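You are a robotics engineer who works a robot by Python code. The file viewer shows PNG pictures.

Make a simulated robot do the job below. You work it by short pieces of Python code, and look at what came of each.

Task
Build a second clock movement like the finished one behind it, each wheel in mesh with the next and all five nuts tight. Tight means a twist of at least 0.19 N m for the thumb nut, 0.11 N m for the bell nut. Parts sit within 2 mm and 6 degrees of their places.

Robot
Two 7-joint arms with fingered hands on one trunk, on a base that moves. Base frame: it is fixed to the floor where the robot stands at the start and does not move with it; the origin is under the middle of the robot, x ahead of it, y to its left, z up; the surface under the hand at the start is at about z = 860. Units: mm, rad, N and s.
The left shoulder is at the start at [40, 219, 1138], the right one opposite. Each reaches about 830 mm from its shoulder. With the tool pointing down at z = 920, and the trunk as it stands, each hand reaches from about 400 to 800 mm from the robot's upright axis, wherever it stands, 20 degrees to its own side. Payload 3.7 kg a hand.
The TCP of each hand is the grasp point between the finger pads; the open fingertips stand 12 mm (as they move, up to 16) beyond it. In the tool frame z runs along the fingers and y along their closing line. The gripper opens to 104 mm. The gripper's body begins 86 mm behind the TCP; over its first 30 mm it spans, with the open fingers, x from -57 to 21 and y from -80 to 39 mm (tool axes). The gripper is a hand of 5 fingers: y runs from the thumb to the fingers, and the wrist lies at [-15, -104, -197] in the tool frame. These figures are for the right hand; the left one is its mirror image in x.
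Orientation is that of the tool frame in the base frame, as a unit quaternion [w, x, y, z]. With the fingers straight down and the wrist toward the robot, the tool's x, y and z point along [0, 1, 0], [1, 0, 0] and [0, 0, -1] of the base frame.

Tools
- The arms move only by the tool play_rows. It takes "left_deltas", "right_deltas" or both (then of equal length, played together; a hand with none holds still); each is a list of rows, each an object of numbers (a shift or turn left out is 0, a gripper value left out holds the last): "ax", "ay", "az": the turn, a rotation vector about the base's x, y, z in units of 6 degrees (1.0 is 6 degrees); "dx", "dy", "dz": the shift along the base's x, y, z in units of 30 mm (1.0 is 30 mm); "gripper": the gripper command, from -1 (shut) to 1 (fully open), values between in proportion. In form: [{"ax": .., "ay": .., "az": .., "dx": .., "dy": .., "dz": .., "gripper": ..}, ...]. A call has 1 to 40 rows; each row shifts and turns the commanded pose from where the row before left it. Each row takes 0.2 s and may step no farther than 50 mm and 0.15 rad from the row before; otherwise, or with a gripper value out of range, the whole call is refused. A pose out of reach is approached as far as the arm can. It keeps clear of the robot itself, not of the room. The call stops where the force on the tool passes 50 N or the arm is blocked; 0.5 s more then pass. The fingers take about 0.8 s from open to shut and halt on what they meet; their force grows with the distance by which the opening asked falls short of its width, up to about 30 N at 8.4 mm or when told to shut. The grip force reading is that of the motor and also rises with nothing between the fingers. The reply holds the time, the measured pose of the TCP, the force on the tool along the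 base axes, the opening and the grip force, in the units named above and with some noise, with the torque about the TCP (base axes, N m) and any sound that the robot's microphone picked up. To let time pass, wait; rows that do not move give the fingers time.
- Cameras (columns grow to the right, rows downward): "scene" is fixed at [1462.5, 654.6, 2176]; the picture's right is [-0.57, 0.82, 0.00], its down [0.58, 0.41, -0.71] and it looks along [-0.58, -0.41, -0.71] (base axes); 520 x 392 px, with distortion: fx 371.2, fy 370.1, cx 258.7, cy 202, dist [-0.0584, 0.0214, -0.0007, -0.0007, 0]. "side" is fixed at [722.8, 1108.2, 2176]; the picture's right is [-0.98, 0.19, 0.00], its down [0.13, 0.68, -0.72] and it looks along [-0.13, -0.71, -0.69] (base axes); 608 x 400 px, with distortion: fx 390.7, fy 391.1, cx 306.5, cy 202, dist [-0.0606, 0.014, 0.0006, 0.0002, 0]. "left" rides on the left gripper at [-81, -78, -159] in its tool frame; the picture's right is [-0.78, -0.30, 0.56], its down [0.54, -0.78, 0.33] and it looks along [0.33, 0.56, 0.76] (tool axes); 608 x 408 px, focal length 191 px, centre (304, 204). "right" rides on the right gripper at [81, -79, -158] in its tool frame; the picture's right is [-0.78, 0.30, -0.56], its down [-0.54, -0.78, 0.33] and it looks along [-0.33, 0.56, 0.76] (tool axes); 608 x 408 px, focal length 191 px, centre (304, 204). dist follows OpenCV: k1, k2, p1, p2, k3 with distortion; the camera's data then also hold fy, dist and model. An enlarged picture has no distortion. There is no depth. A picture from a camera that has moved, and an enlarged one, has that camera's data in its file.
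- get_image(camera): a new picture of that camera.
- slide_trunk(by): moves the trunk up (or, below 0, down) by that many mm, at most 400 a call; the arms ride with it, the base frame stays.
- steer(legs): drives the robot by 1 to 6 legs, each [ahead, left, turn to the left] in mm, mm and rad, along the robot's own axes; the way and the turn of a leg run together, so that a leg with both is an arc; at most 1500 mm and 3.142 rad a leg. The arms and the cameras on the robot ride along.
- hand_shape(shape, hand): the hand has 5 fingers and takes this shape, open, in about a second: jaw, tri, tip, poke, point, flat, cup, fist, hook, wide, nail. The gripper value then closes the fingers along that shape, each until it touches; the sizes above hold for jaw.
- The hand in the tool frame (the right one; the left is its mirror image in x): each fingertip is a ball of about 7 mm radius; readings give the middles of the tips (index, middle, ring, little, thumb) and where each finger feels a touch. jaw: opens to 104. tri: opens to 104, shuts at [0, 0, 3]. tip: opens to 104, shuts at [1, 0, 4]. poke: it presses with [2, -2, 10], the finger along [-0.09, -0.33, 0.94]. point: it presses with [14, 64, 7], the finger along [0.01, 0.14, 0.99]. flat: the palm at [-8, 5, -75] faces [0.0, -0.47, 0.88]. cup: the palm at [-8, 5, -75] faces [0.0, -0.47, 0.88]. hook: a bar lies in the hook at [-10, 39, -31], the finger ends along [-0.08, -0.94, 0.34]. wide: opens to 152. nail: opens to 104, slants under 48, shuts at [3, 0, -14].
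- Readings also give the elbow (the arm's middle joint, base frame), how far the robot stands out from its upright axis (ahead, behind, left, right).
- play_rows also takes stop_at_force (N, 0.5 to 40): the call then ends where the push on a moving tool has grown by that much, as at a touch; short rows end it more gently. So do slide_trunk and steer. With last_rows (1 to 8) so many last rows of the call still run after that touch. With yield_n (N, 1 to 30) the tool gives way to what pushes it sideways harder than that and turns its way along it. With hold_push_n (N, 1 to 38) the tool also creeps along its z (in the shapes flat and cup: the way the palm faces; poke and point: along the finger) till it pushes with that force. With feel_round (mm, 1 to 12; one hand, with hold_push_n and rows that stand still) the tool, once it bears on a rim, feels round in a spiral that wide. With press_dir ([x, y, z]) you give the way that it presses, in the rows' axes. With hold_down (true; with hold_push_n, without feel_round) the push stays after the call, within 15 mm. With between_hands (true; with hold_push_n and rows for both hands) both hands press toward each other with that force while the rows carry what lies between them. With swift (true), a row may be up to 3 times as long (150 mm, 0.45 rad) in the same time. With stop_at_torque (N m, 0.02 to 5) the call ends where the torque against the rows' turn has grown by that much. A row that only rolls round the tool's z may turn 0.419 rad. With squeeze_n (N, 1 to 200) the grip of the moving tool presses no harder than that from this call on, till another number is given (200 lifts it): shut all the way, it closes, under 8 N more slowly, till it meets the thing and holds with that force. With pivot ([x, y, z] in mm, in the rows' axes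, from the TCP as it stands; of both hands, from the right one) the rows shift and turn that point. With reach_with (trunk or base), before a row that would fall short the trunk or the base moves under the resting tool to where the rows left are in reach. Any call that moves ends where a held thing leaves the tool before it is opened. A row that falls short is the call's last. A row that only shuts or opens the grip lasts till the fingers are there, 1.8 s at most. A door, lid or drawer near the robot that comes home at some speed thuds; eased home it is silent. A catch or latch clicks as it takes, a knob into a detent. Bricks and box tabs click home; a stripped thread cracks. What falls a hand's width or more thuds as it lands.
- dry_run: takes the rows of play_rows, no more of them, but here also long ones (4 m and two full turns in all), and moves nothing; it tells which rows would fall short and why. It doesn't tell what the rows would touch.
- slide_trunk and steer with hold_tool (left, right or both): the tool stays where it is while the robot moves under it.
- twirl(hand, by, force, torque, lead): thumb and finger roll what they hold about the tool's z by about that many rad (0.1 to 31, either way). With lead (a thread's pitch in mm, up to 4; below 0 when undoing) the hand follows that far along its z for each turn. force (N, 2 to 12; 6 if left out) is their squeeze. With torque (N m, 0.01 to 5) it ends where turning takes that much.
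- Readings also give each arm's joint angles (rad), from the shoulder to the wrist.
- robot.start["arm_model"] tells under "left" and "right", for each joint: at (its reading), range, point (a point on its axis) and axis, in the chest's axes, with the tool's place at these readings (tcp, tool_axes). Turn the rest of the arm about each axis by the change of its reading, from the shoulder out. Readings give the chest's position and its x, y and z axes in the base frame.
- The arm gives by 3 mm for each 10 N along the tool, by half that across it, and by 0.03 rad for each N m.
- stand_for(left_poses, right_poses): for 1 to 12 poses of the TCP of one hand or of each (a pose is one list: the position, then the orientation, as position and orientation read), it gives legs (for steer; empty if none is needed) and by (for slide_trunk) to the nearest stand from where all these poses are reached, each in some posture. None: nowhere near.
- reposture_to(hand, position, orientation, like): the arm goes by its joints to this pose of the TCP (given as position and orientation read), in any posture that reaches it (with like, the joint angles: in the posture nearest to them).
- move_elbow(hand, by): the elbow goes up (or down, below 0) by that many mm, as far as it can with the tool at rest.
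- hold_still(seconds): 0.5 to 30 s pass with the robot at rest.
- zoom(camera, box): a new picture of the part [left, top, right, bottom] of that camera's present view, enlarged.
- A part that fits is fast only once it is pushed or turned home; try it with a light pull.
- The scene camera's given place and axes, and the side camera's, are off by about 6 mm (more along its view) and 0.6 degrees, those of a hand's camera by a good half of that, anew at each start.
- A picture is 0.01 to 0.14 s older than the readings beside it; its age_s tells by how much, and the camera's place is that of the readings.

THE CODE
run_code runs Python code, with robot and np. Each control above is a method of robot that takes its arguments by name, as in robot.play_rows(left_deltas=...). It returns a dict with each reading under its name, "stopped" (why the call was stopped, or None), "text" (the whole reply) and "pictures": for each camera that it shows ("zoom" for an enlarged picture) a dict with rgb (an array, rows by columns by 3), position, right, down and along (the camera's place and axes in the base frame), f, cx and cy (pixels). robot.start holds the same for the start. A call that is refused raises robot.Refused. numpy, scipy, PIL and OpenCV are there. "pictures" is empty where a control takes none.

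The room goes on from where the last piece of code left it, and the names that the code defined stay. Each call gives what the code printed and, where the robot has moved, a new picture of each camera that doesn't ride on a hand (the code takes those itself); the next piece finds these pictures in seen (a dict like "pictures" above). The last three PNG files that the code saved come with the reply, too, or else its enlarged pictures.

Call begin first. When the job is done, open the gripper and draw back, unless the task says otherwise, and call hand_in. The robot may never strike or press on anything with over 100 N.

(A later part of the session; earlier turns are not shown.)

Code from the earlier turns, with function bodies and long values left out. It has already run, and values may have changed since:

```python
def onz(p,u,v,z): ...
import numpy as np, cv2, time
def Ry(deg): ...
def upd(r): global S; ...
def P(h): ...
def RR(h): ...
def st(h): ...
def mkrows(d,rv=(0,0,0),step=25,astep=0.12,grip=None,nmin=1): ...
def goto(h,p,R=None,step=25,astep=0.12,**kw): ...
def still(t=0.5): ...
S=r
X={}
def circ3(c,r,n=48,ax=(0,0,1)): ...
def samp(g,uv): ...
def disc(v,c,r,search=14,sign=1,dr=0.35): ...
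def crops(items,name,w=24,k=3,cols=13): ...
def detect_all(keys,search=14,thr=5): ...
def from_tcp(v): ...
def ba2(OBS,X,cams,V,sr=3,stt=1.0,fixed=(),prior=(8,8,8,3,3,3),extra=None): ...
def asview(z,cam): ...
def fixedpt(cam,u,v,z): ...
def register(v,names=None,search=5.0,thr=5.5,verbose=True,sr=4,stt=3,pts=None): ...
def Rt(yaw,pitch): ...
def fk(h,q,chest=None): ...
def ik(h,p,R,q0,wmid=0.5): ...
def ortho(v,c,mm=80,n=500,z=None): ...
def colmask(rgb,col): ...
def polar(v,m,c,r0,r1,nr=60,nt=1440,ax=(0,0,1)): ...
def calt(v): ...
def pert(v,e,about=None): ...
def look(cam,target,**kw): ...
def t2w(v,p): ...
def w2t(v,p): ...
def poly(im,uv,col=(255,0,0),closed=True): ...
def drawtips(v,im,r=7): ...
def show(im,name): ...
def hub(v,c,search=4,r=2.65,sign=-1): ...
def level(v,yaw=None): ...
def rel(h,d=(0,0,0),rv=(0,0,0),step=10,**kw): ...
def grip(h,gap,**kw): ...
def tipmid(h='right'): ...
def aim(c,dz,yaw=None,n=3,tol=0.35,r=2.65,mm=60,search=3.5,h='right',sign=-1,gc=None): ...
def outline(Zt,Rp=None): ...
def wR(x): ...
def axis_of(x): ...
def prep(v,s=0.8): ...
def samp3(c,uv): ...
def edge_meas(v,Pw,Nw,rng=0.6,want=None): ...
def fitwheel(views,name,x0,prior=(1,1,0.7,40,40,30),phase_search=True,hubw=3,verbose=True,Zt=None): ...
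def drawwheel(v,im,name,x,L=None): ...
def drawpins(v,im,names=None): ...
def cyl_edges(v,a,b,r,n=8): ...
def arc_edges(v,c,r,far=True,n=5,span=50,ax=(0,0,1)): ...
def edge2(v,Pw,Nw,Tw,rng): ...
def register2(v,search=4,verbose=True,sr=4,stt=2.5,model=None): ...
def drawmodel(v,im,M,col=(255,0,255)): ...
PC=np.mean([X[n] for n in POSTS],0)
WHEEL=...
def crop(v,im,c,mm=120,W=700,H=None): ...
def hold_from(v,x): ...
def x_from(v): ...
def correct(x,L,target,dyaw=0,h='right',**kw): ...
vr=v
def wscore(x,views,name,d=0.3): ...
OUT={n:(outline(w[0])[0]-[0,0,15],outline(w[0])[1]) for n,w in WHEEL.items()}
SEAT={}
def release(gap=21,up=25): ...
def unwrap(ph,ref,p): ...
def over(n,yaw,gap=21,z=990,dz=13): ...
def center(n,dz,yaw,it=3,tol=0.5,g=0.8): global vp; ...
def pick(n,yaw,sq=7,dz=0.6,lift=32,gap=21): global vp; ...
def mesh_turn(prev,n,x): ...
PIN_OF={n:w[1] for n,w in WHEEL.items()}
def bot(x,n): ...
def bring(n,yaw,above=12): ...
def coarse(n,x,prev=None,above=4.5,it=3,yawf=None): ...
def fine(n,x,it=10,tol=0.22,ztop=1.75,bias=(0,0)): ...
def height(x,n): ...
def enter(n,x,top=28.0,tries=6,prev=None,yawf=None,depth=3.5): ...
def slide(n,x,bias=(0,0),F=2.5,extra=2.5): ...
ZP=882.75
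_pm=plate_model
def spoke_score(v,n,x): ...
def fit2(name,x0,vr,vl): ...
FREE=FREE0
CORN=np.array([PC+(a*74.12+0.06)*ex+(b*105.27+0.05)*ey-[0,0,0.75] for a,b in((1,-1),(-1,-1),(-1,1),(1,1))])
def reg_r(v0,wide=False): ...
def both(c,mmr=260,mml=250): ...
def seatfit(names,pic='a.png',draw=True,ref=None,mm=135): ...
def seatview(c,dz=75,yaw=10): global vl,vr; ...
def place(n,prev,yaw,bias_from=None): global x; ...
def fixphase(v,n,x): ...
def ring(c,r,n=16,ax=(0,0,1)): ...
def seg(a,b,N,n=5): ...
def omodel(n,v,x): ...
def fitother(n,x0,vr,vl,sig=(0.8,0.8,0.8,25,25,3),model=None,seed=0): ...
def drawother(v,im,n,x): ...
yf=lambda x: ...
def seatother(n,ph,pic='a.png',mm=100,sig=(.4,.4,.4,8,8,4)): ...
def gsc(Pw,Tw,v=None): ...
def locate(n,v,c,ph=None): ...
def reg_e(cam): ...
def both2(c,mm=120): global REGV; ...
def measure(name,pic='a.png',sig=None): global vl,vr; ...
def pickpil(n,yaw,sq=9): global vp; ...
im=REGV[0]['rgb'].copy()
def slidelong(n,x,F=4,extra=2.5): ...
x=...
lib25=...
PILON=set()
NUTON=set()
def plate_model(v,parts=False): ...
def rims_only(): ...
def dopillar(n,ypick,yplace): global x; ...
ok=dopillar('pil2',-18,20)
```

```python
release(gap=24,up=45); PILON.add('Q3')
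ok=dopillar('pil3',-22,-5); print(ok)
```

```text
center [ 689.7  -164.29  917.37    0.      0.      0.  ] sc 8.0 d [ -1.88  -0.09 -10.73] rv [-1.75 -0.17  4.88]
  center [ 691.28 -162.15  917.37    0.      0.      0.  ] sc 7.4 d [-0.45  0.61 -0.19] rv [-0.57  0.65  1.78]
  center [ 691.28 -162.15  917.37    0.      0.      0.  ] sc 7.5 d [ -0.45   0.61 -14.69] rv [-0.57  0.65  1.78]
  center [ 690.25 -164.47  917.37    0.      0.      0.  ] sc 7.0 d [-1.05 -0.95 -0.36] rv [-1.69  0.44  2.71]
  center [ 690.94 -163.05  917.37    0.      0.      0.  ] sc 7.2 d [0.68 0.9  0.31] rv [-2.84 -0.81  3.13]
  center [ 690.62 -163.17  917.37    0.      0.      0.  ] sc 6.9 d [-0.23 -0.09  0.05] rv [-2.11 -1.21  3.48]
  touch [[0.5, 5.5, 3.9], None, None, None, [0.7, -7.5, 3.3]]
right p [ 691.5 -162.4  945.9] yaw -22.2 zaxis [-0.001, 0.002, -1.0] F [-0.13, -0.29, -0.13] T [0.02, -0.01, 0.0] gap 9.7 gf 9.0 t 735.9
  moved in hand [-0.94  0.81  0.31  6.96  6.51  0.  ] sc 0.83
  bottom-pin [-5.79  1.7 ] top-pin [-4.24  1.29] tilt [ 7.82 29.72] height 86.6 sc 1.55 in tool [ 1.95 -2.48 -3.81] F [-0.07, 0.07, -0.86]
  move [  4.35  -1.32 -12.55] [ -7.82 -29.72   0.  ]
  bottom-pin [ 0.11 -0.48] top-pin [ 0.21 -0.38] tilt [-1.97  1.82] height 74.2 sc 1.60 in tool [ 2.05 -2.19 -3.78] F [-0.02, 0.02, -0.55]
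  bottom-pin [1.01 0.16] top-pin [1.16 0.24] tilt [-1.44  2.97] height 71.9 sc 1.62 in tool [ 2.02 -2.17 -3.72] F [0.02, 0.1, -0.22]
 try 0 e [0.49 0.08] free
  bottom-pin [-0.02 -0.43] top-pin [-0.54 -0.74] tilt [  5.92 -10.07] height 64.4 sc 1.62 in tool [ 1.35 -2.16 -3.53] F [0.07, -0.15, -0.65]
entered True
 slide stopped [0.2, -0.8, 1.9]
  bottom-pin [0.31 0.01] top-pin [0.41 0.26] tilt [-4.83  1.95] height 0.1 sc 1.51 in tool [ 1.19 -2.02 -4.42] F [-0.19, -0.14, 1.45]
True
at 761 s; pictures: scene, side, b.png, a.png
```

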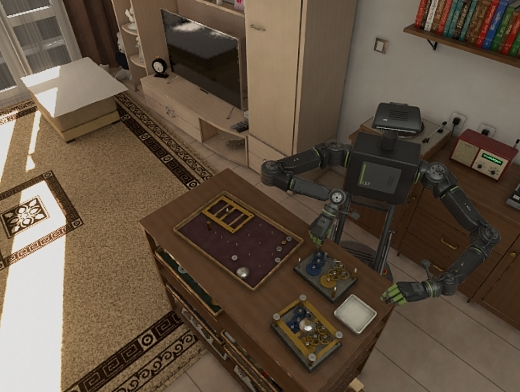

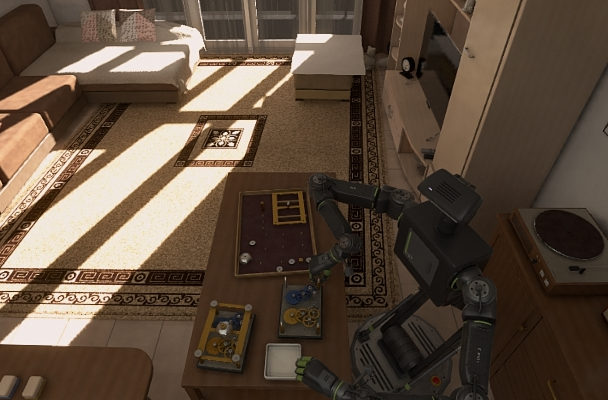

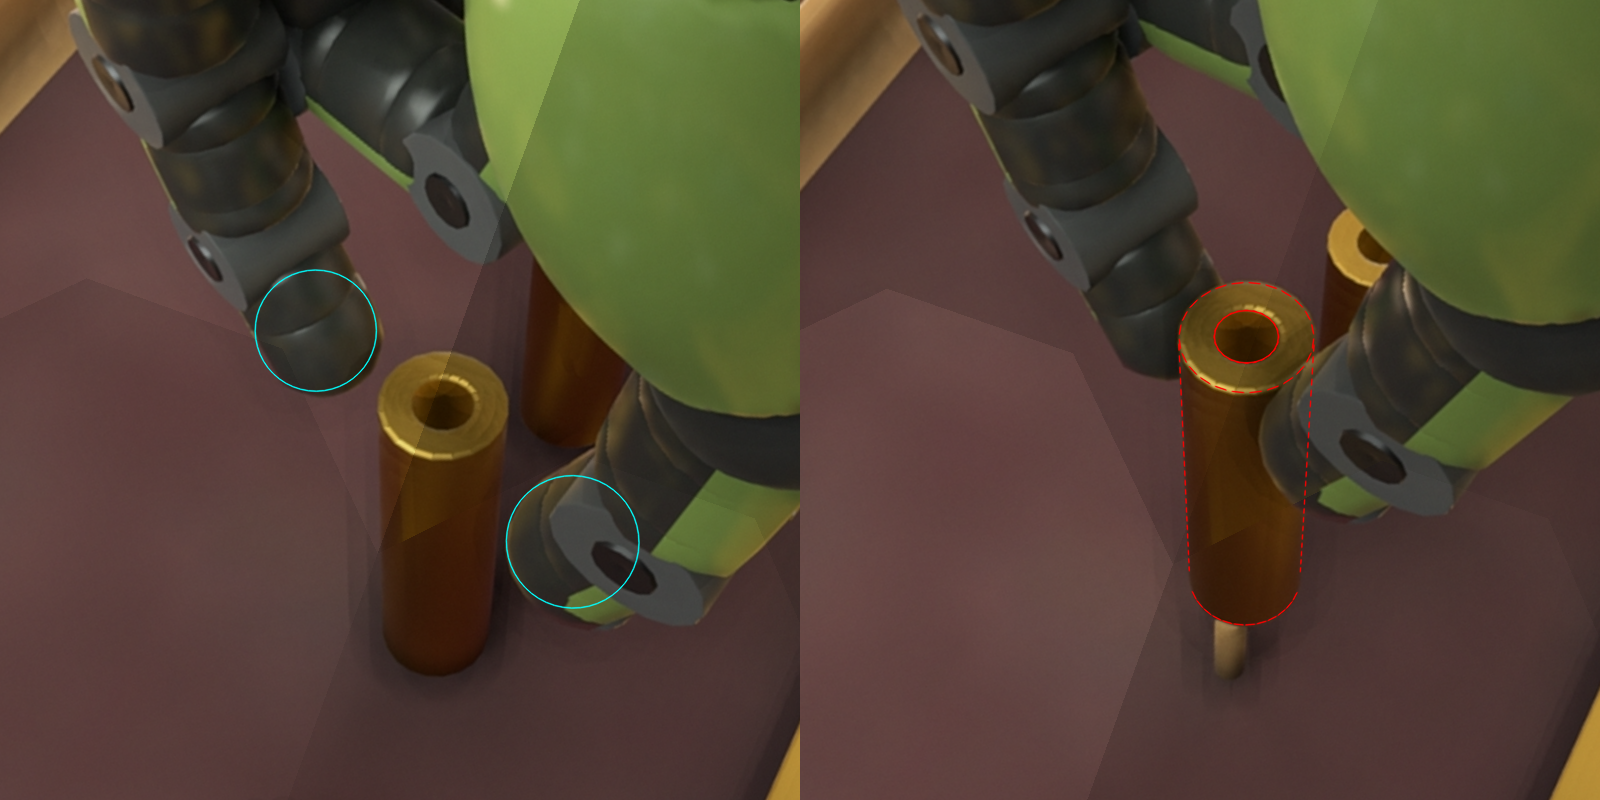

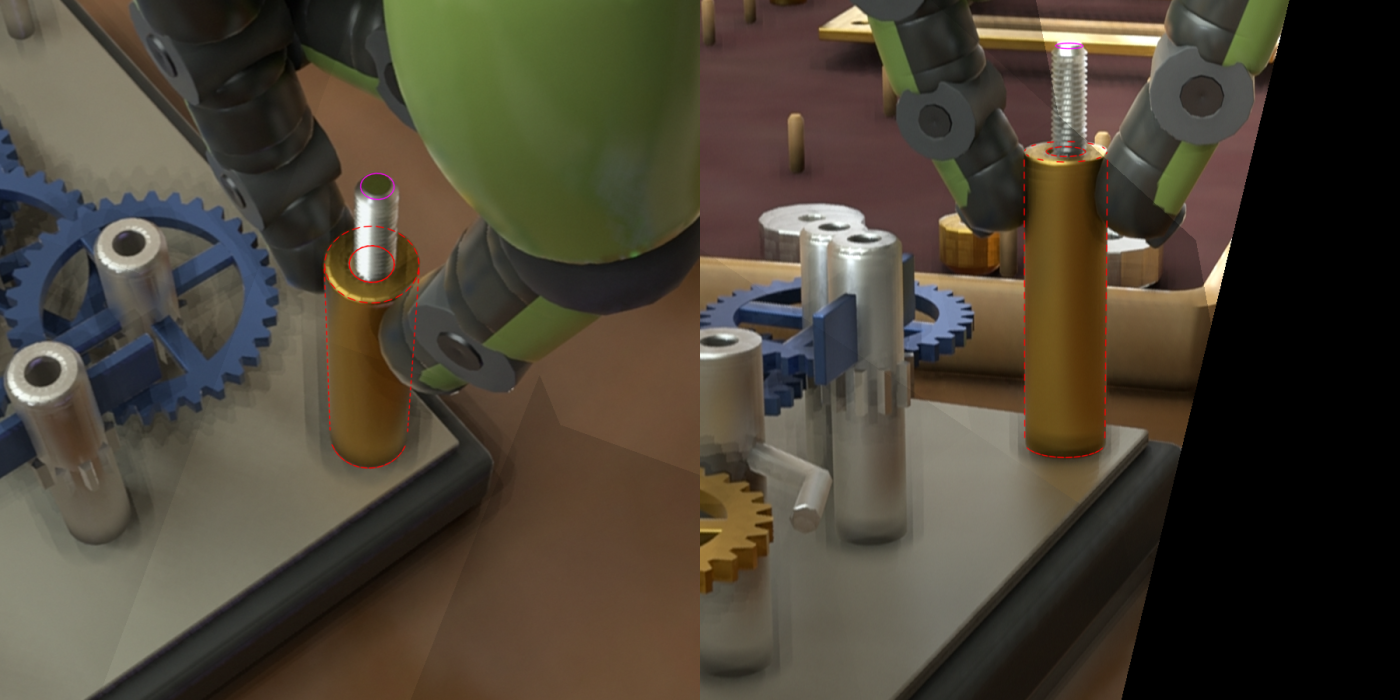

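```python
release(gap=23,up=45); PILON.add('Q2')
ok=dopillar('pil4',-28,25); print(ok)
```

```text
center [ 687.96 -203.72  917.83    0.      0.      0.  ] sc 7.9 d [-2.49  1.57 -8.85] rv [ 2.66  3.23 -4.15]
  center [ 687.2  -203.53  917.83    0.      0.      0.  ] sc 7.5 d [0.07 0.51 0.43] rv [ 3.33  1.85 -5.99]
  center [ 687.22 -203.52  917.83    0.      0.      0.  ] sc 7.3 d [  0.1    0.52 -14.07] rv [ 3.33  1.85 -5.99]
  center [ 685.74 -201.61  917.83    0.      0.      0.  ] sc 7.2 d [-0.89  0.87  1.6 ] rv [ 3.53  2.08 -5.69]
  center [ 686.77 -203.14  917.83    0.      0.      0.  ] sc 7.0 d [ 0.35 -1.22 -2.5 ] rv [ 4.1   3.03 -4.16]
  center [ 686.01 -201.88  917.83    0.      0.      0.  ] sc 6.6 d [-0.44  1.73  2.68] rv [ 2.9   1.58 -4.73]
  touch [[0.7, 7.3, 4.4], None, None, None, [0.8, -7.6, 2.8]]
right p [ 687.1 -203.2  947.1] yaw -27.7 zaxis [0.002, -0.003, -1.0] F [0.16, 0.25, -0.83] T [-0.01, 0.01, 0.0] gap 8.6 gf 9.4 t 786.3
  moved in hand [ 0.8   1.35 -0.15 -7.52 24.2  -0.  ] sc 0.84
  bottom-pin [-4.33  3.39] top-pin [-3.52  3.93] tilt [-10.2   15.67] height 84.7 sc 1.78 in tool [ 3.57 -1.76 -4.09] F [-0.36, 0.53, -0.52]
  move [  3.58  -3.88 -10.65] [ 10.2  -15.67   0.  ]
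  bottom-pin [-0.16 -2.14] top-pin [-0.03 -1.77] tilt [-7.07  2.61] height 74.3 sc 1.77 in tool [ 3.17 -1.91 -4.12] F [0.17, -0.41, -0.65]
  move [ 0.04  1.8  -0.29] [ 7.07 -2.61  0.  ]
  bottom-pin [0.07 0.48] top-pin [-0.14  0.65] tilt [-3.29 -4.02] height 74.1 sc 1.77 in tool [ 3.21 -1.94 -4.12] F [-0.44, -0.03, -0.52]
  bottom-pin [0.33 0.1 ] top-pin [0.14 0.21] tilt [-2.21 -3.8 ] height 72.7 sc 1.74 in tool [ 3.21 -1.97 -4.11] F [-0.15, 0.32, -0.58]
 try 0 e [0.15 0.06] free
  bottom-pin [ 0.7  -0.17] top-pin [ 0.31 -0.29] tilt [ 2.28 -7.61] height 64.2 sc 1.65 in tool [ 3.33 -1.73 -3.81] F [0.41, -0.2, -0.64]
entered True
 slide stopped [1.1, -1.3, 2.2]
  bottom-pin [-0.09  0.44] top-pin [-0.21  0.6 ] tilt [-3.1 -2.4] height 0.0 sc 1.44 in tool [ 3.25 -1.24 -4.31] F [0.8, -1.34, 1.66]
True
at 812 s; pictures: scene, side, b.png, a.png
```

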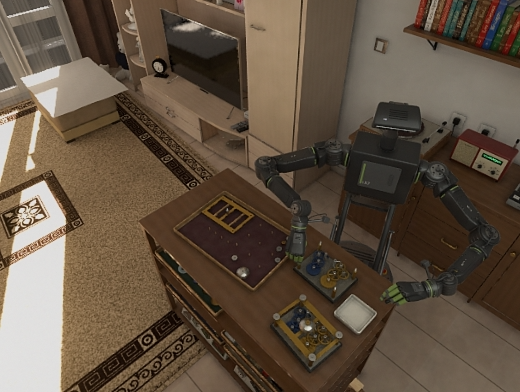

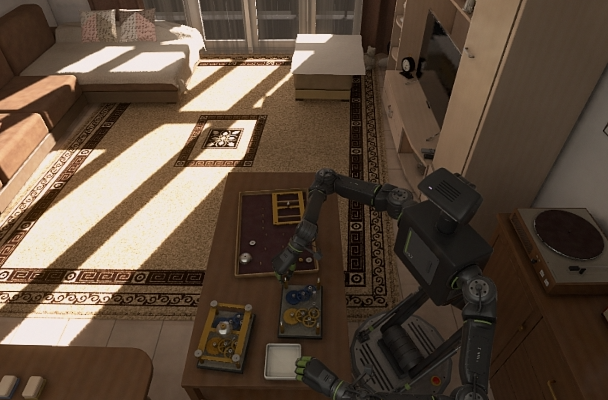

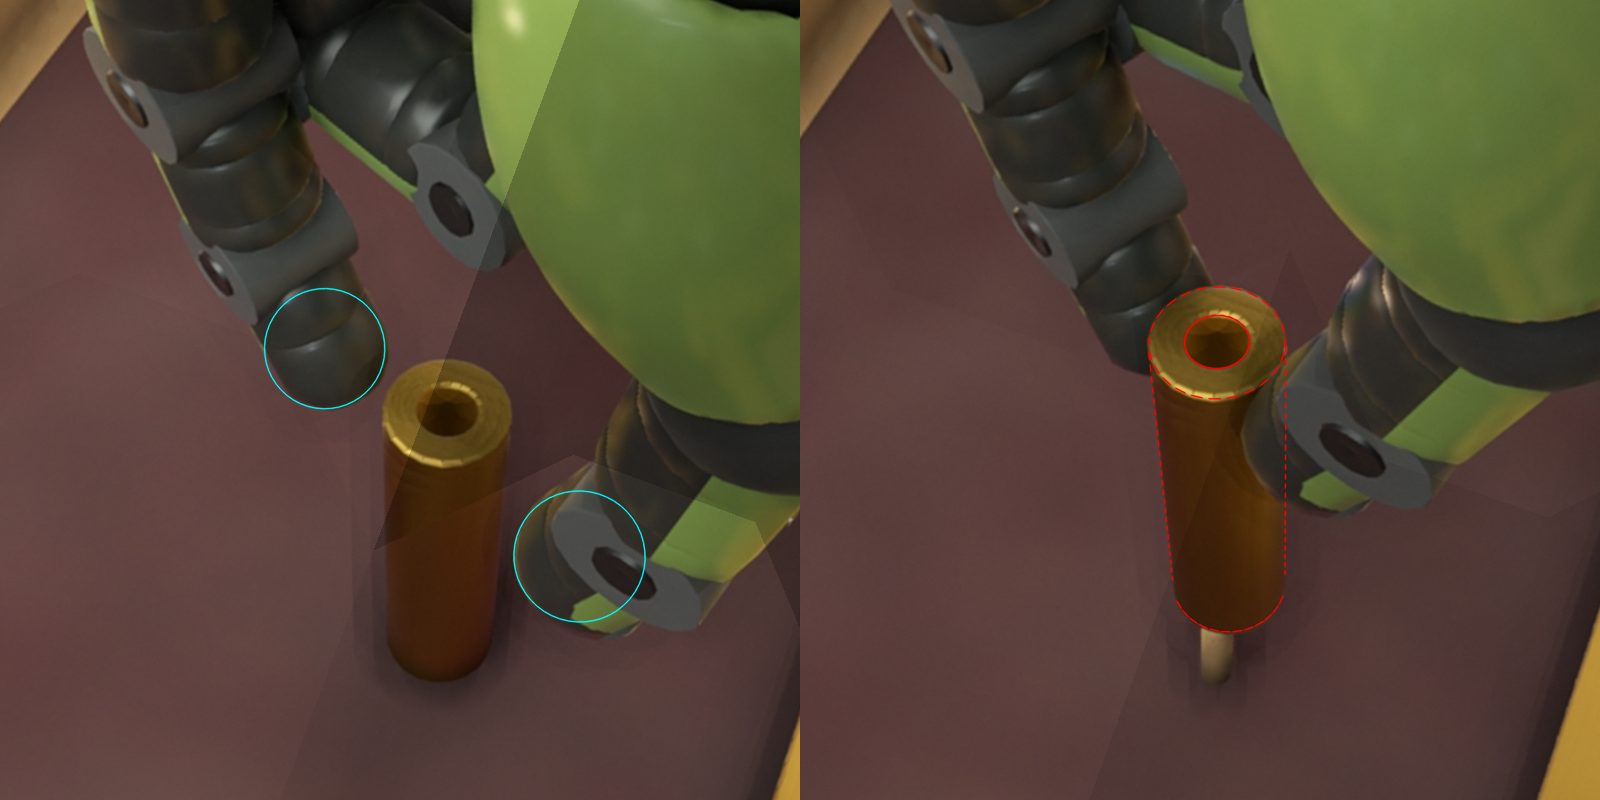

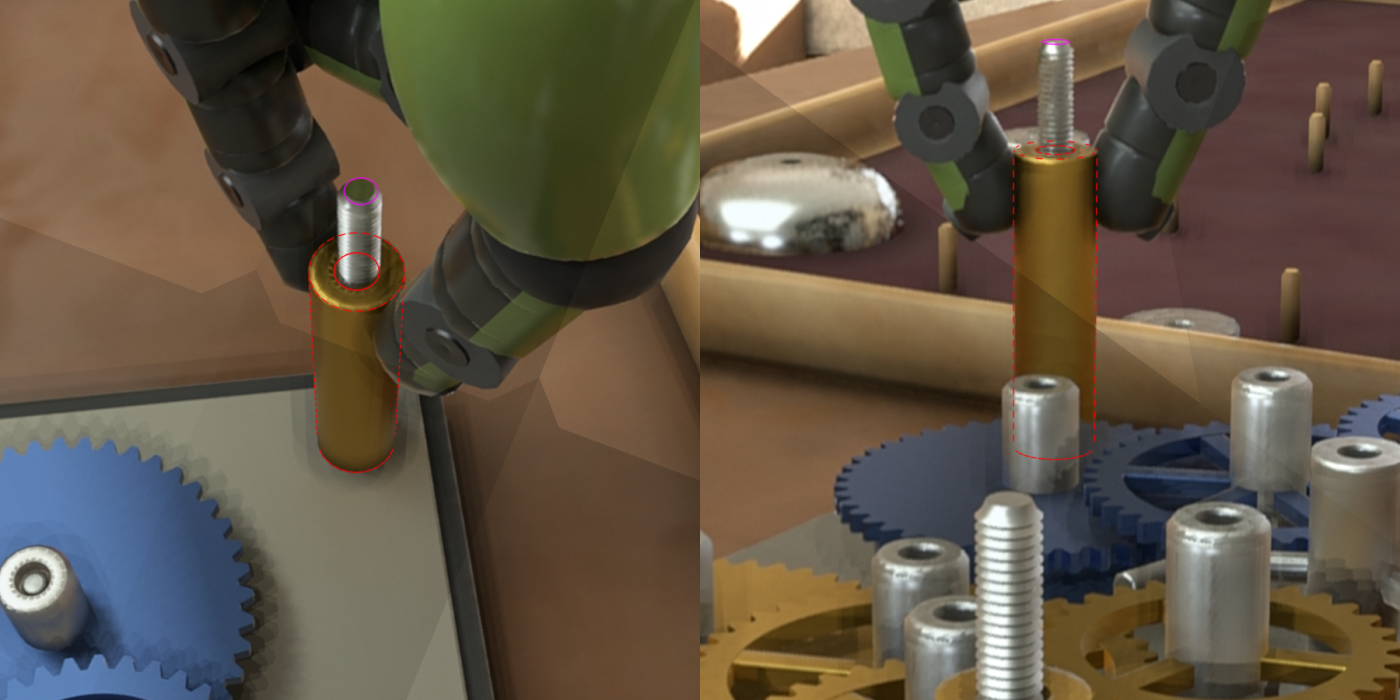

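```python
release(gap=24,up=45); PILON.add('Q1')
seatview(np.array([595,365,915.]))
im=vr['rgb'].copy()
keep={k:v.copy() for k,v in SEAT.items()}
seatfit(['brassB','brass5','brass4','esc'],pic='c.png',draw=False); seatfit(['blueB','blue6','blue4'],pic='c.png',draw=False); seatother('anchor',77.6,pic='c.png'); seatother('fly',77.6,pic='c.png')
for k in SEAT: SEAT[k][2]=keep[k][2]
show(cv2.resize(im,None,fx=.7,fy=.7,interpolation=cv2.INTER_AREA),'a.png')
over('fpost',-25,gap=30,z=1010,dz=50)
vf=look('right',[568,-170,880],mm=300,W=1500,H=1300,up=(1,0,0),maxt=24); show(cv2.resize(vf['rgb'],None,fx=.8,fy=.8,interpolation=cv2.INTER_AREA),'b.png')
vf2=look('right',[568,-192.6,895],mm=60,W=700,H=700); vf3=look('left',[568,-192.6,895],mm=60,W=700,H=700); show(np.hstack([vf2['rgb'],vf3['rgb']]),'c.png')
```

```text
brassB top-place [ 0.07 -0.21 -0.41] tilt [-0.48 -2.  ] phase 2.78 score 1.21
brass5 top-place [-0.2  -0.04 -0.24] tilt [-1.33  1.43] phase 85.28 score 0.90
brass4 top-place [ 0.03 -0.07 -0.19] tilt [-1.69  0.34] phase 73.34 score 1.19
esc top-place [-0.17 -0.25 -0.14] tilt [-1.72  0.34] phase 71.27 score 1.45
  mesh brassB brass5 -2.2
  mesh brass5 brass4 -3.0
  mesh brass4 esc 0.7
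blueB top-place [-0.31 -0.21 -0.23] tilt [-2.21  2.81] phase 169.94 score 0.96
blue6 top-place [-0.1  -0.13 -0.22] tilt [0.08 0.49] phase 76.45 score 0.72
blue4 top-place [-0.16 -0.48 -0.77] tilt [5.08 0.33] phase 81.85 score 0.97
  mesh blueB blue6 -1.7
  mesh blue6 blue4 -1.8
anchor top-place [-0.19 -0.38  0.02] tilt [28.78 13.51] yaw 78.9 sc 1.41
fly top-place [-0.1  -0.22 -0.2 ] tilt [5.97 6.05] yaw 77.2 sc 1.32
at 827 s; pictures: scene, side, a.png, b.png, c.png
```

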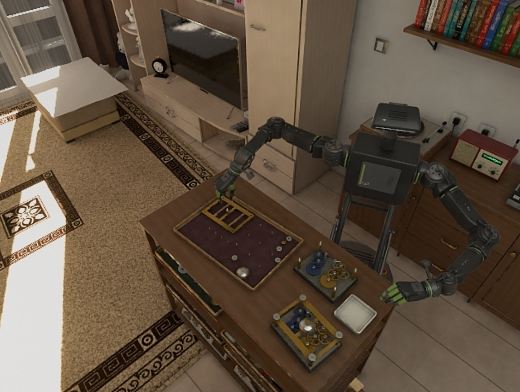

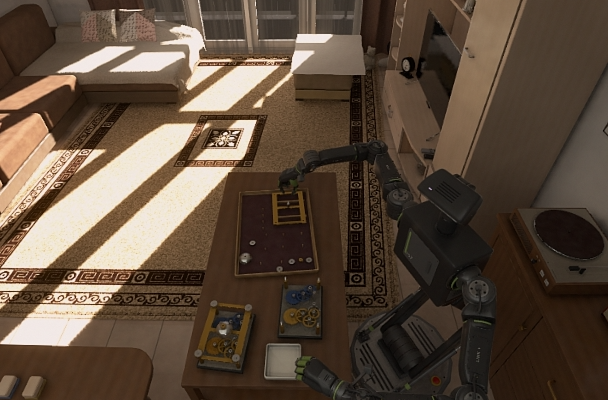

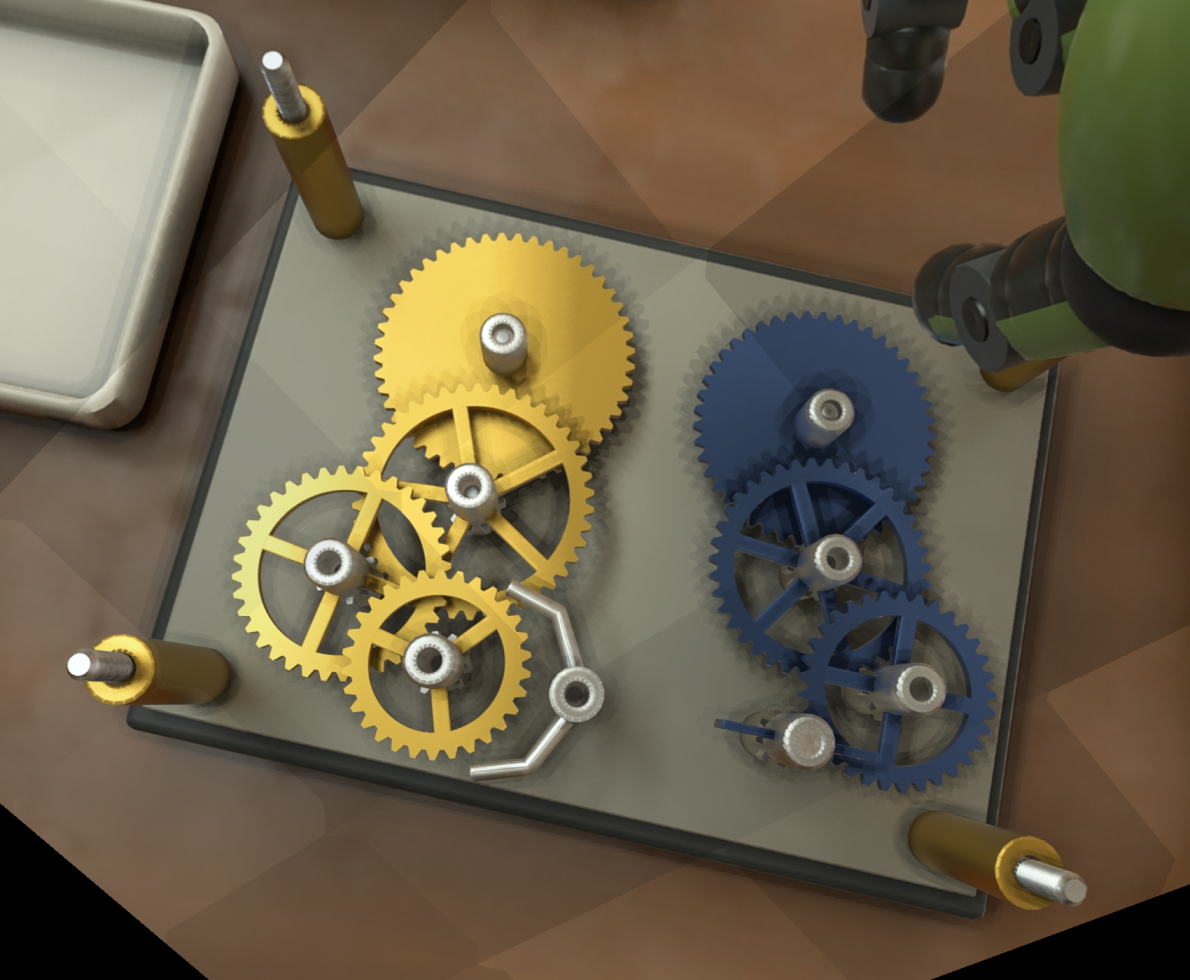

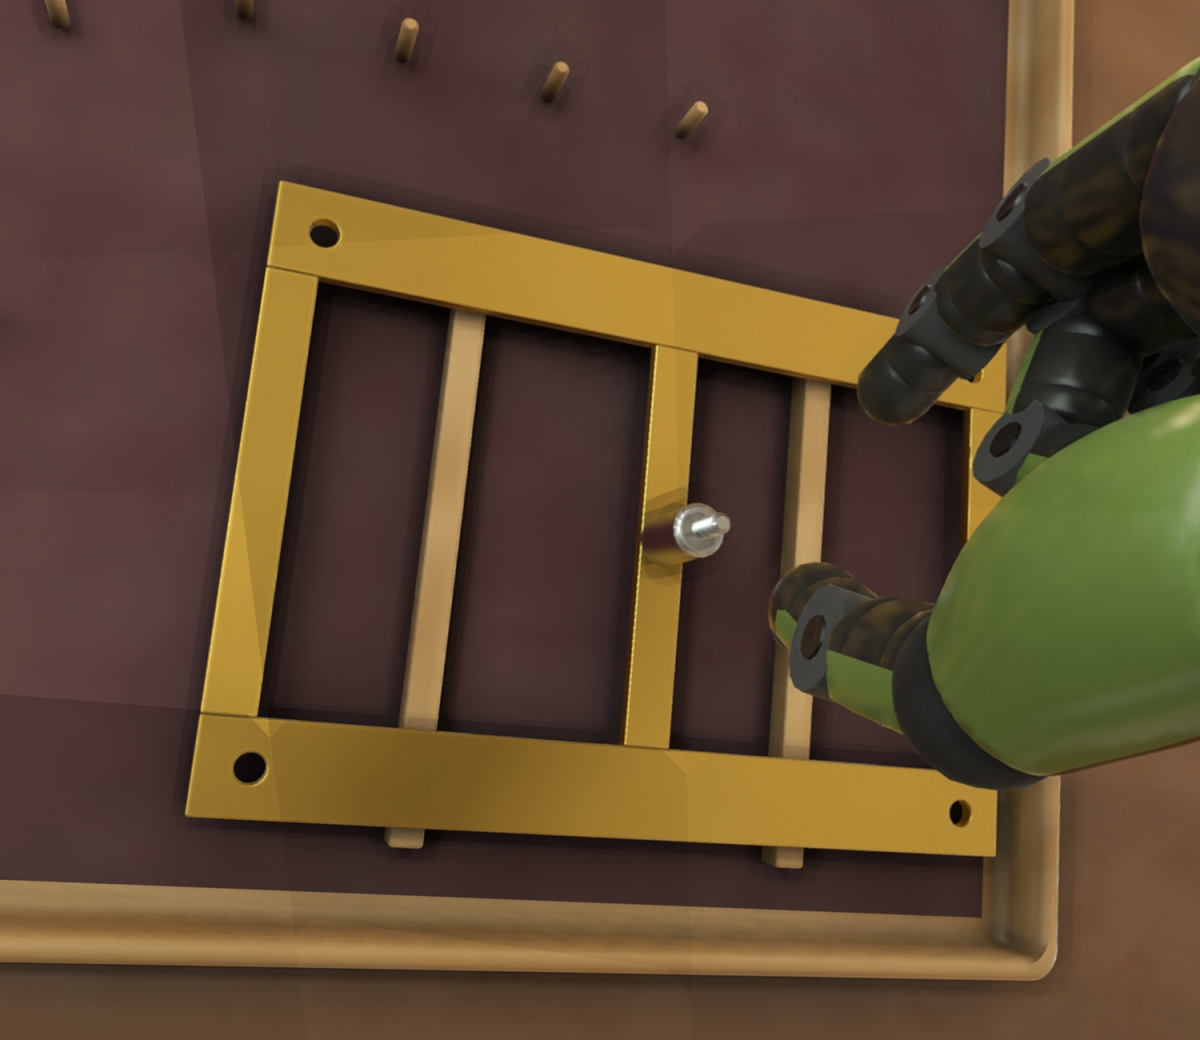

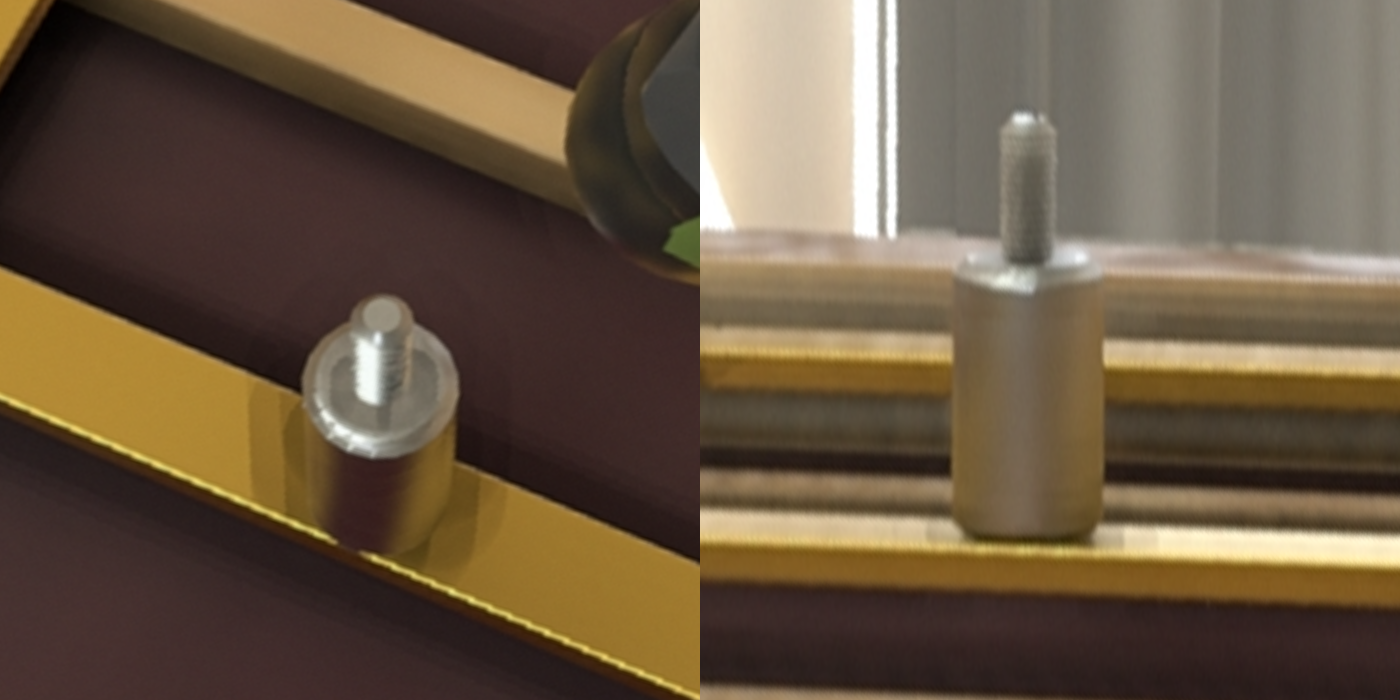

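```python
zf=877.5
H=[];
for n in ('f4','f3','f2'):
    best=None
    for r_ in (3.2,3.4,3.6,3.8,4.0):
        cc,sc,uv=hub(vf,np.r_[X[n][:2],zf],3,r_)
        if best is None or sc>best[0]: best=(sc,r_,cc)
    print(n,best); H.append(best[2])
print(np.linalg.norm(H[0]-H[1]),np.linalg.norm(H[1]-H[2]))
fx=(H[0]-H[1]);fx/=np.linalg.norm(fx);fy=np.cross([0,0,1],fx);fc=(H[0]+H[2])/2;print(fc,np.degrees(np.arctan2(fx[1],fx[0])))
for u,v_ in ((281,181),(186,816),(996,856),(318,279),(259,715),(655,345),(698,352),(625,744),(668,747),(968,407)):
    p=onz(vf,u/.8,v_/.8,zf)-fc; print(np.array([p@fx,p@fy]))
print([(round(r,1),int(gsc(*ring(H[1],r,40)[::2],v=vf))) for r in np.arange(3,4.6,0.1)])
goto('right',[590,250,1010],Ry(0)); goto('right',[600,340,1010],Ry(0))
upd(robot.hand_shape(shape='tri',hand='right')); print(S['right_fingertips'])
T=[]
for gp in (26,10):
    grip('right',gp); still(); print(S['right_finger_gap'],S['right_fingertips'])
    a=look('left',P('right')+[0,0,25],mm=130,W=650,H=650); b=look('right',P('right')+[0,0,10],mm=110,W=650,H=650); T.append(np.hstack([a['rgb'],b['rgb']]))
show(np.vstack(T),'a.png')
```

```text
f4 (8.893043518066406, 3.6, array([ 639.37, -104.1 ,  877.5 ]))
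f3 (9.78084659576416, 3.4, array([513.36, -93.  , 877.5 ]))
f2 (8.859549522399902, 3.4, array([ 496.77, -279.01,  877.5 ]))
126.5043957572278 186.75355366772035
[ 568.07 -191.55  877.5 ] -5.034443469912139
[ 74.01 104.89]
[-74.16 105.05]
[ -74.24 -105.63]
[51.54 93.32]
[-51.65  92.94]
[51.89  6.22]
[52.34 -6.17]
[-51.8    5.66]
[-51.72  -5.87]
[ 52.08 -92.5 ]
[(np.float64(3.0), 59), (np.float64(3.1), 91), (np.float64(3.2), 117), (np.float64(3.3), 127), (np.float64(3.4), 120), (np.float64(3.5), 99), (np.float64(3.6), 73), (np.float64(3.7), 51), (np.float64(3.8), 33), (np.float64(3.9), 20), (np.float64(4.0), 15), (np.float64(4.1), 13), (np.float64(4.2), 11), (np.float64(4.3), 9), (np.float64(4.4), 8), (np.float64(4.5), 5)]
[[7.4, 56.6, 3.2], [-9.2, 53.3, 3.5], [-24.6, -7.4, -55.8], [-36.0, -9.1, -61.5], [0.6, -59.0, 1.9]]
27.4 [[8.7, 20.0, 3.9], [-8.3, 19.9, 4.0], [-25.2, -6.5, -55.0], [-36.0, -9.1, -61.5], [1.8, -21.5, 3.1]]
10.6 [[9.5, 11.7, 4.0], [-8.1, 12.9, 3.4], [-25.0, -7.0, -54.7], [-35.8, -7.5, -62.3], [0.4, -13.6, 3.5]]
at 838 s; pictures: scene, side, a.png
```

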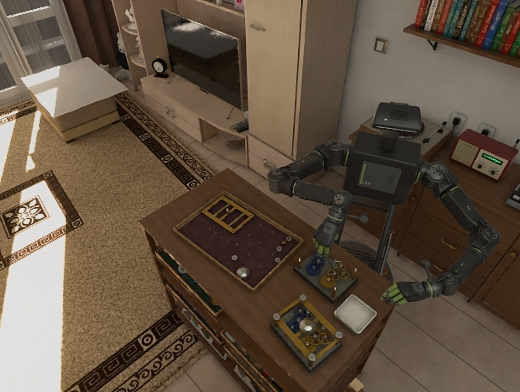

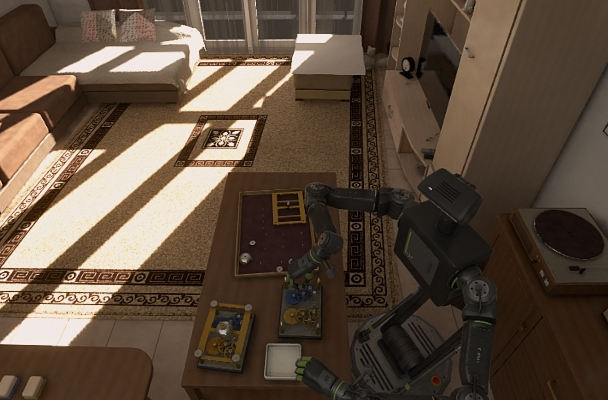

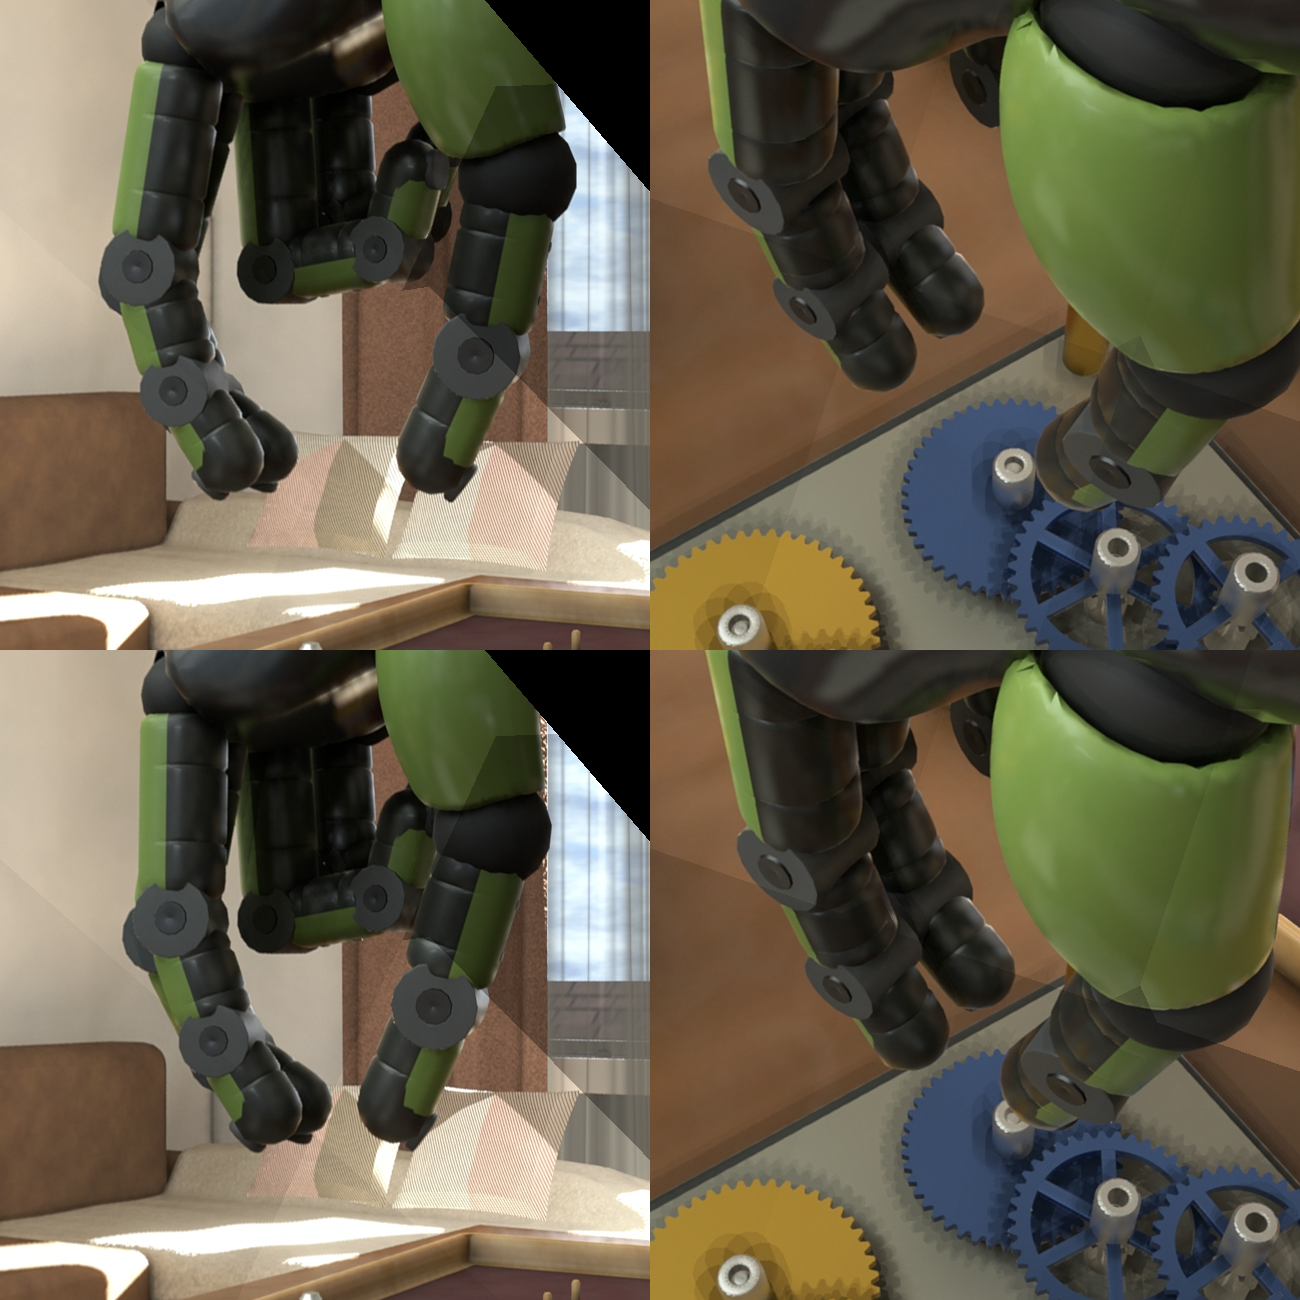

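```python
lib26=r'''
HX,HY=63.22,93.35
FH={'Q1':(HX,-HY),'Q2':(-HX,-HY),'Q3':(-HX,HY),'Q4':(HX,HY)}
def fmodel(n,v,x):
    R=wR(x);W=lambda p:x[:3]+R@np.array(p,float);E=[]
    a,b,c,d,e=74.1,105.15,51.9,93.0,6.0
    L=[((a,-b),(a,b),(1,0)),((-a,-b),(-a,b),(-1,0)),((-a,b),(a,b),(0,1)),((-a,-b),(a,-b),(0,-1))]
    for s in(1,-1): L+=[((c,s*e),(c,s*d),(-1,0)),((-c,s*e),(-c,s*d),(1,0)),((-c,s*d),(c,s*d),(0,-s)),((-c,s*e),(-10,s*e),(0,s)),((10,s*e),(c,s*e),(0,s))]
    for p,q,N in L:
        Nw=R@np.array([N[0],N[1],0.]);A,B=W([*p,0]),W([*q,0]);m=max(3,int(np.linalg.norm(B-A)/7));A,B=A+0.04*(B-A),B-0.04*(B-A)
        z=-3.0 if (v['position']-A)@Nw>0 else 0
        E.append(seg(A+z*R[:,2],B+z*R[:,2],Nw,m))
    for p in FH.values(): E.append(ring(W([*p,0]),3.35,24 if v['cam']=='right' else 8,R[:,2]))
    return [np.vstack(z) for z in zip(*E)]
def fitframe(x0,views,sig=(1.2,1.2,1.2,15,15,1.2)):
    vs=list(views)+[None];x,q=fitother('frame',x0,vs[0],vs[1],sig=sig,model=fmodel);return x,q
def drawframe(v,im,x): drawmodel(v,im,fmodel('frame',v,x),(255,0,0))
def holes(x): return {n:x[:3]+wR(x)@np.array([*p,-3.0])-X[n] for n,p in FH.items()}
'''
open('lib26.py','w').write(lib26); exec(lib26)
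xf,q=fitframe(np.r_[fc,0,0,-5.03],[vf],sig=(.5,.5,.5,3,3,.3)); print(xf,q)
grip('right',30)
X['fc']=np.r_[xf[:2],900.5]
print(over('fc',-15,gap=30,z=1010,dz=25)); print(S['right_joint angles'])
vp=look('right',[568,-170,880],mm=330,W=1500,H=1400,up=(1,0,0),maxt=20); xf,q=fitframe(np.r_[fc,0,0,-5.03],[vp],sig=(1.2,1.2,.6,3,3,.3)); print(xf,q,w2t(vp,xf[:3]))
im=vp['rgb'].copy(); drawframe(vp,im,xf); drawtips(vp,im); show(cv2.resize(im,None,fx=.8,fy=.8,interpolation=cv2.INTER_AREA),'a.png')
```

```text
[ 567.9  -191.28  878.16    0.74   -1.09   -5.08] 0.8342957
True
[1.353, 1.923, -1.45, 1.758, -1.775, 0.871, -2.695]
[ 565.76 -191.23  879.06    0.3     0.07   -5.02] 0.8553049 [ 1.57  0.72 55.51]
at 847 s; pictures: scene, side, a.png
```

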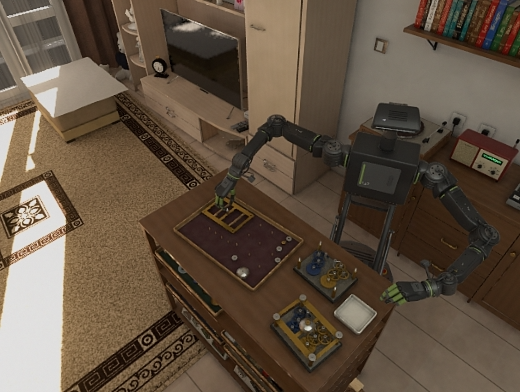

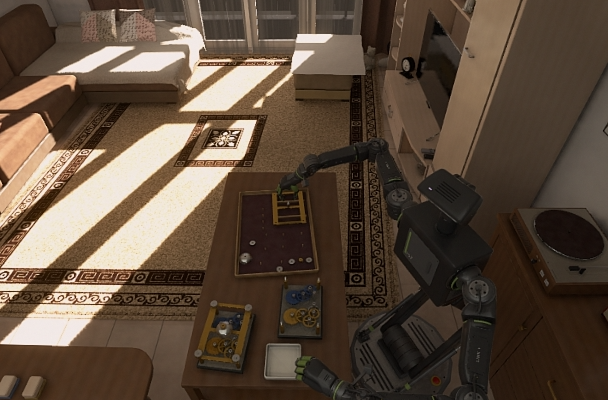

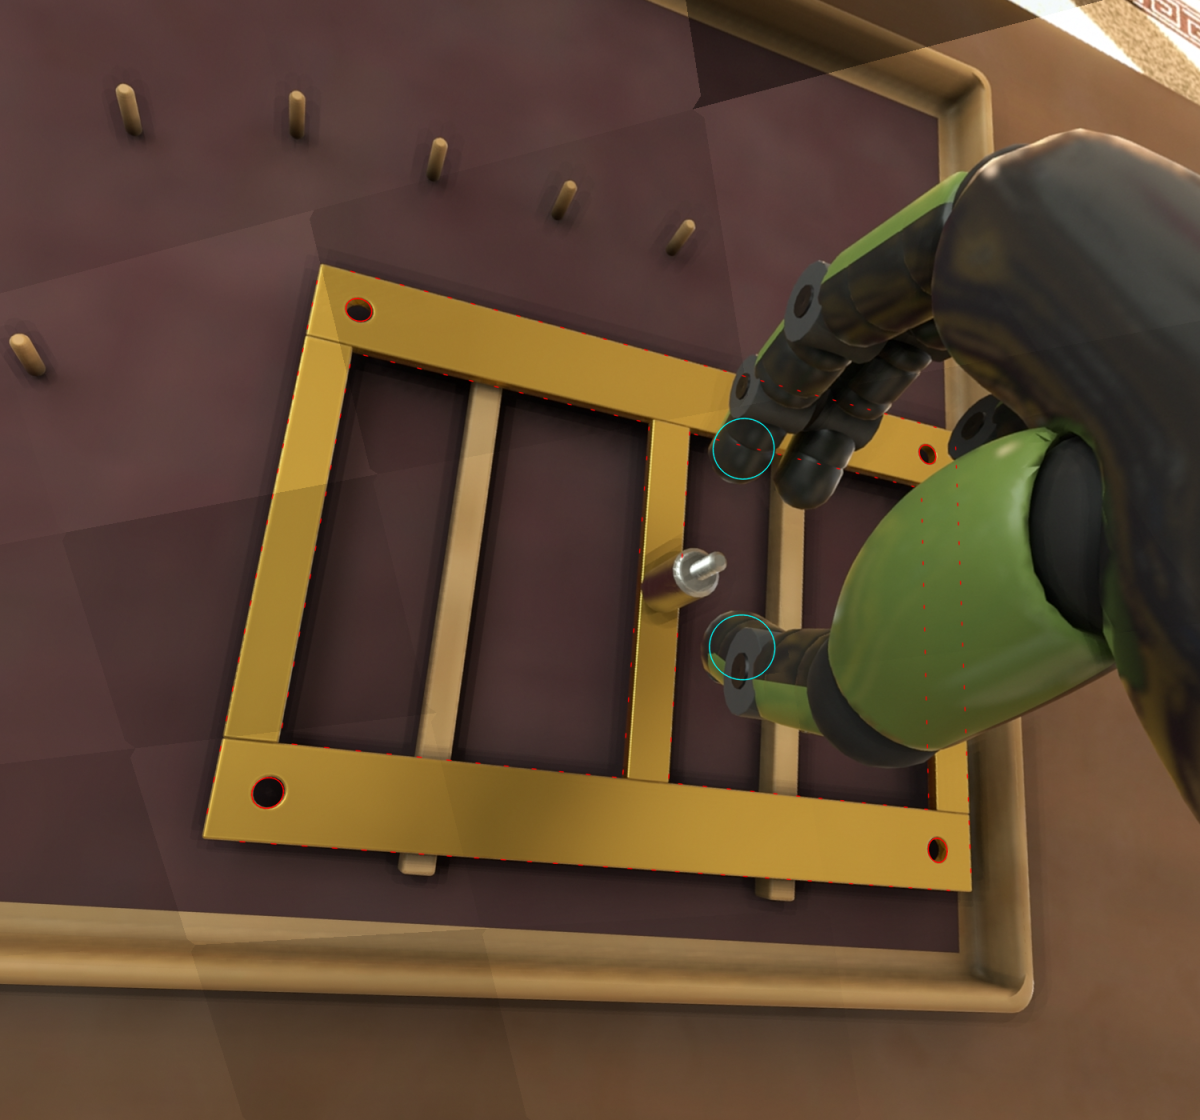

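```python
def flook(): 
    return look('right',P('right')+RR('right')@np.array([22,0,20.]),mm=330,W=1500,H=1400,up=(1,0,0),maxt=20)
GT=np.array([0.4,1.5,18.5])
for i in range(3):
    d=xf[:3]-t2w(vp,GT); print('d',d)
    if np.linalg.norm(d)<0.8: break
    rel('right',d*(1 if np.linalg.norm(d)>2 else 0.7),level(vp) if i==0 else (0,0,0),step=3,stop_at_force=3); still()
    vp=flook(); xf,q=fitframe(xf,[vp],sig=(1.2,1.2,.8,3,3,.3)); print(xf,q,w2t(vp,xf[:3]))
hold_from(vp,xf); st('right')
grip('right',0,squeeze_n=16); still(1.0); st('right'); print(S['right_fingertips'],S.get('right_touch'))
vp=flook(); x0=x_from(vp); x,q=fitframe(x0,[vp],sig=(1,1,.6,5,5,1)); print(x-x0,q)
b=look('right',P('right'),mm=70,W=700,H=700); show(b['rgb'],'b.png')
```

```text
d [ -0.46   1.42 -37.  ]
[ 567.57 -191.02  878.49   -1.54   -2.52   -4.96] 0.7845376 [ 0.18  1.29 17.77]
d [-0.26 -0.16  0.73]
right p [ 565.8 -191.2  895.8] yaw -14.9 zaxis [0.0, 0.0, -1.0] F [0.15, -0.12, -0.18] T [0.01, -0.02, -0.02] gap 30.3 gf 0.0 t 850.7
right p [ 566.2 -191.   895.7] yaw -14.9 zaxis [0.0, 0.003, -1.0] F [0.61, 0.82, -0.11] T [-0.02, -0.01, -0.01] gap 6.7 gf 11.4 t 853.6
[[8.9, 6.9, 3.8], [-8.9, 8.3, 2.3], [-25.1, -4.4, -65.2], [-38.1, -5.3, -71.6], [0.1, -11.5, 1.3]] [[4.6, 4.2, 4.2], [-5.4, 4.9, 3.6], None, None, [0.4, -6.0, 1.6]]
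[-2.05  0.08  0.09  0.26 -0.12 -0.03] 0.7952056
at 854 s; pictures: scene, side, b.png
```

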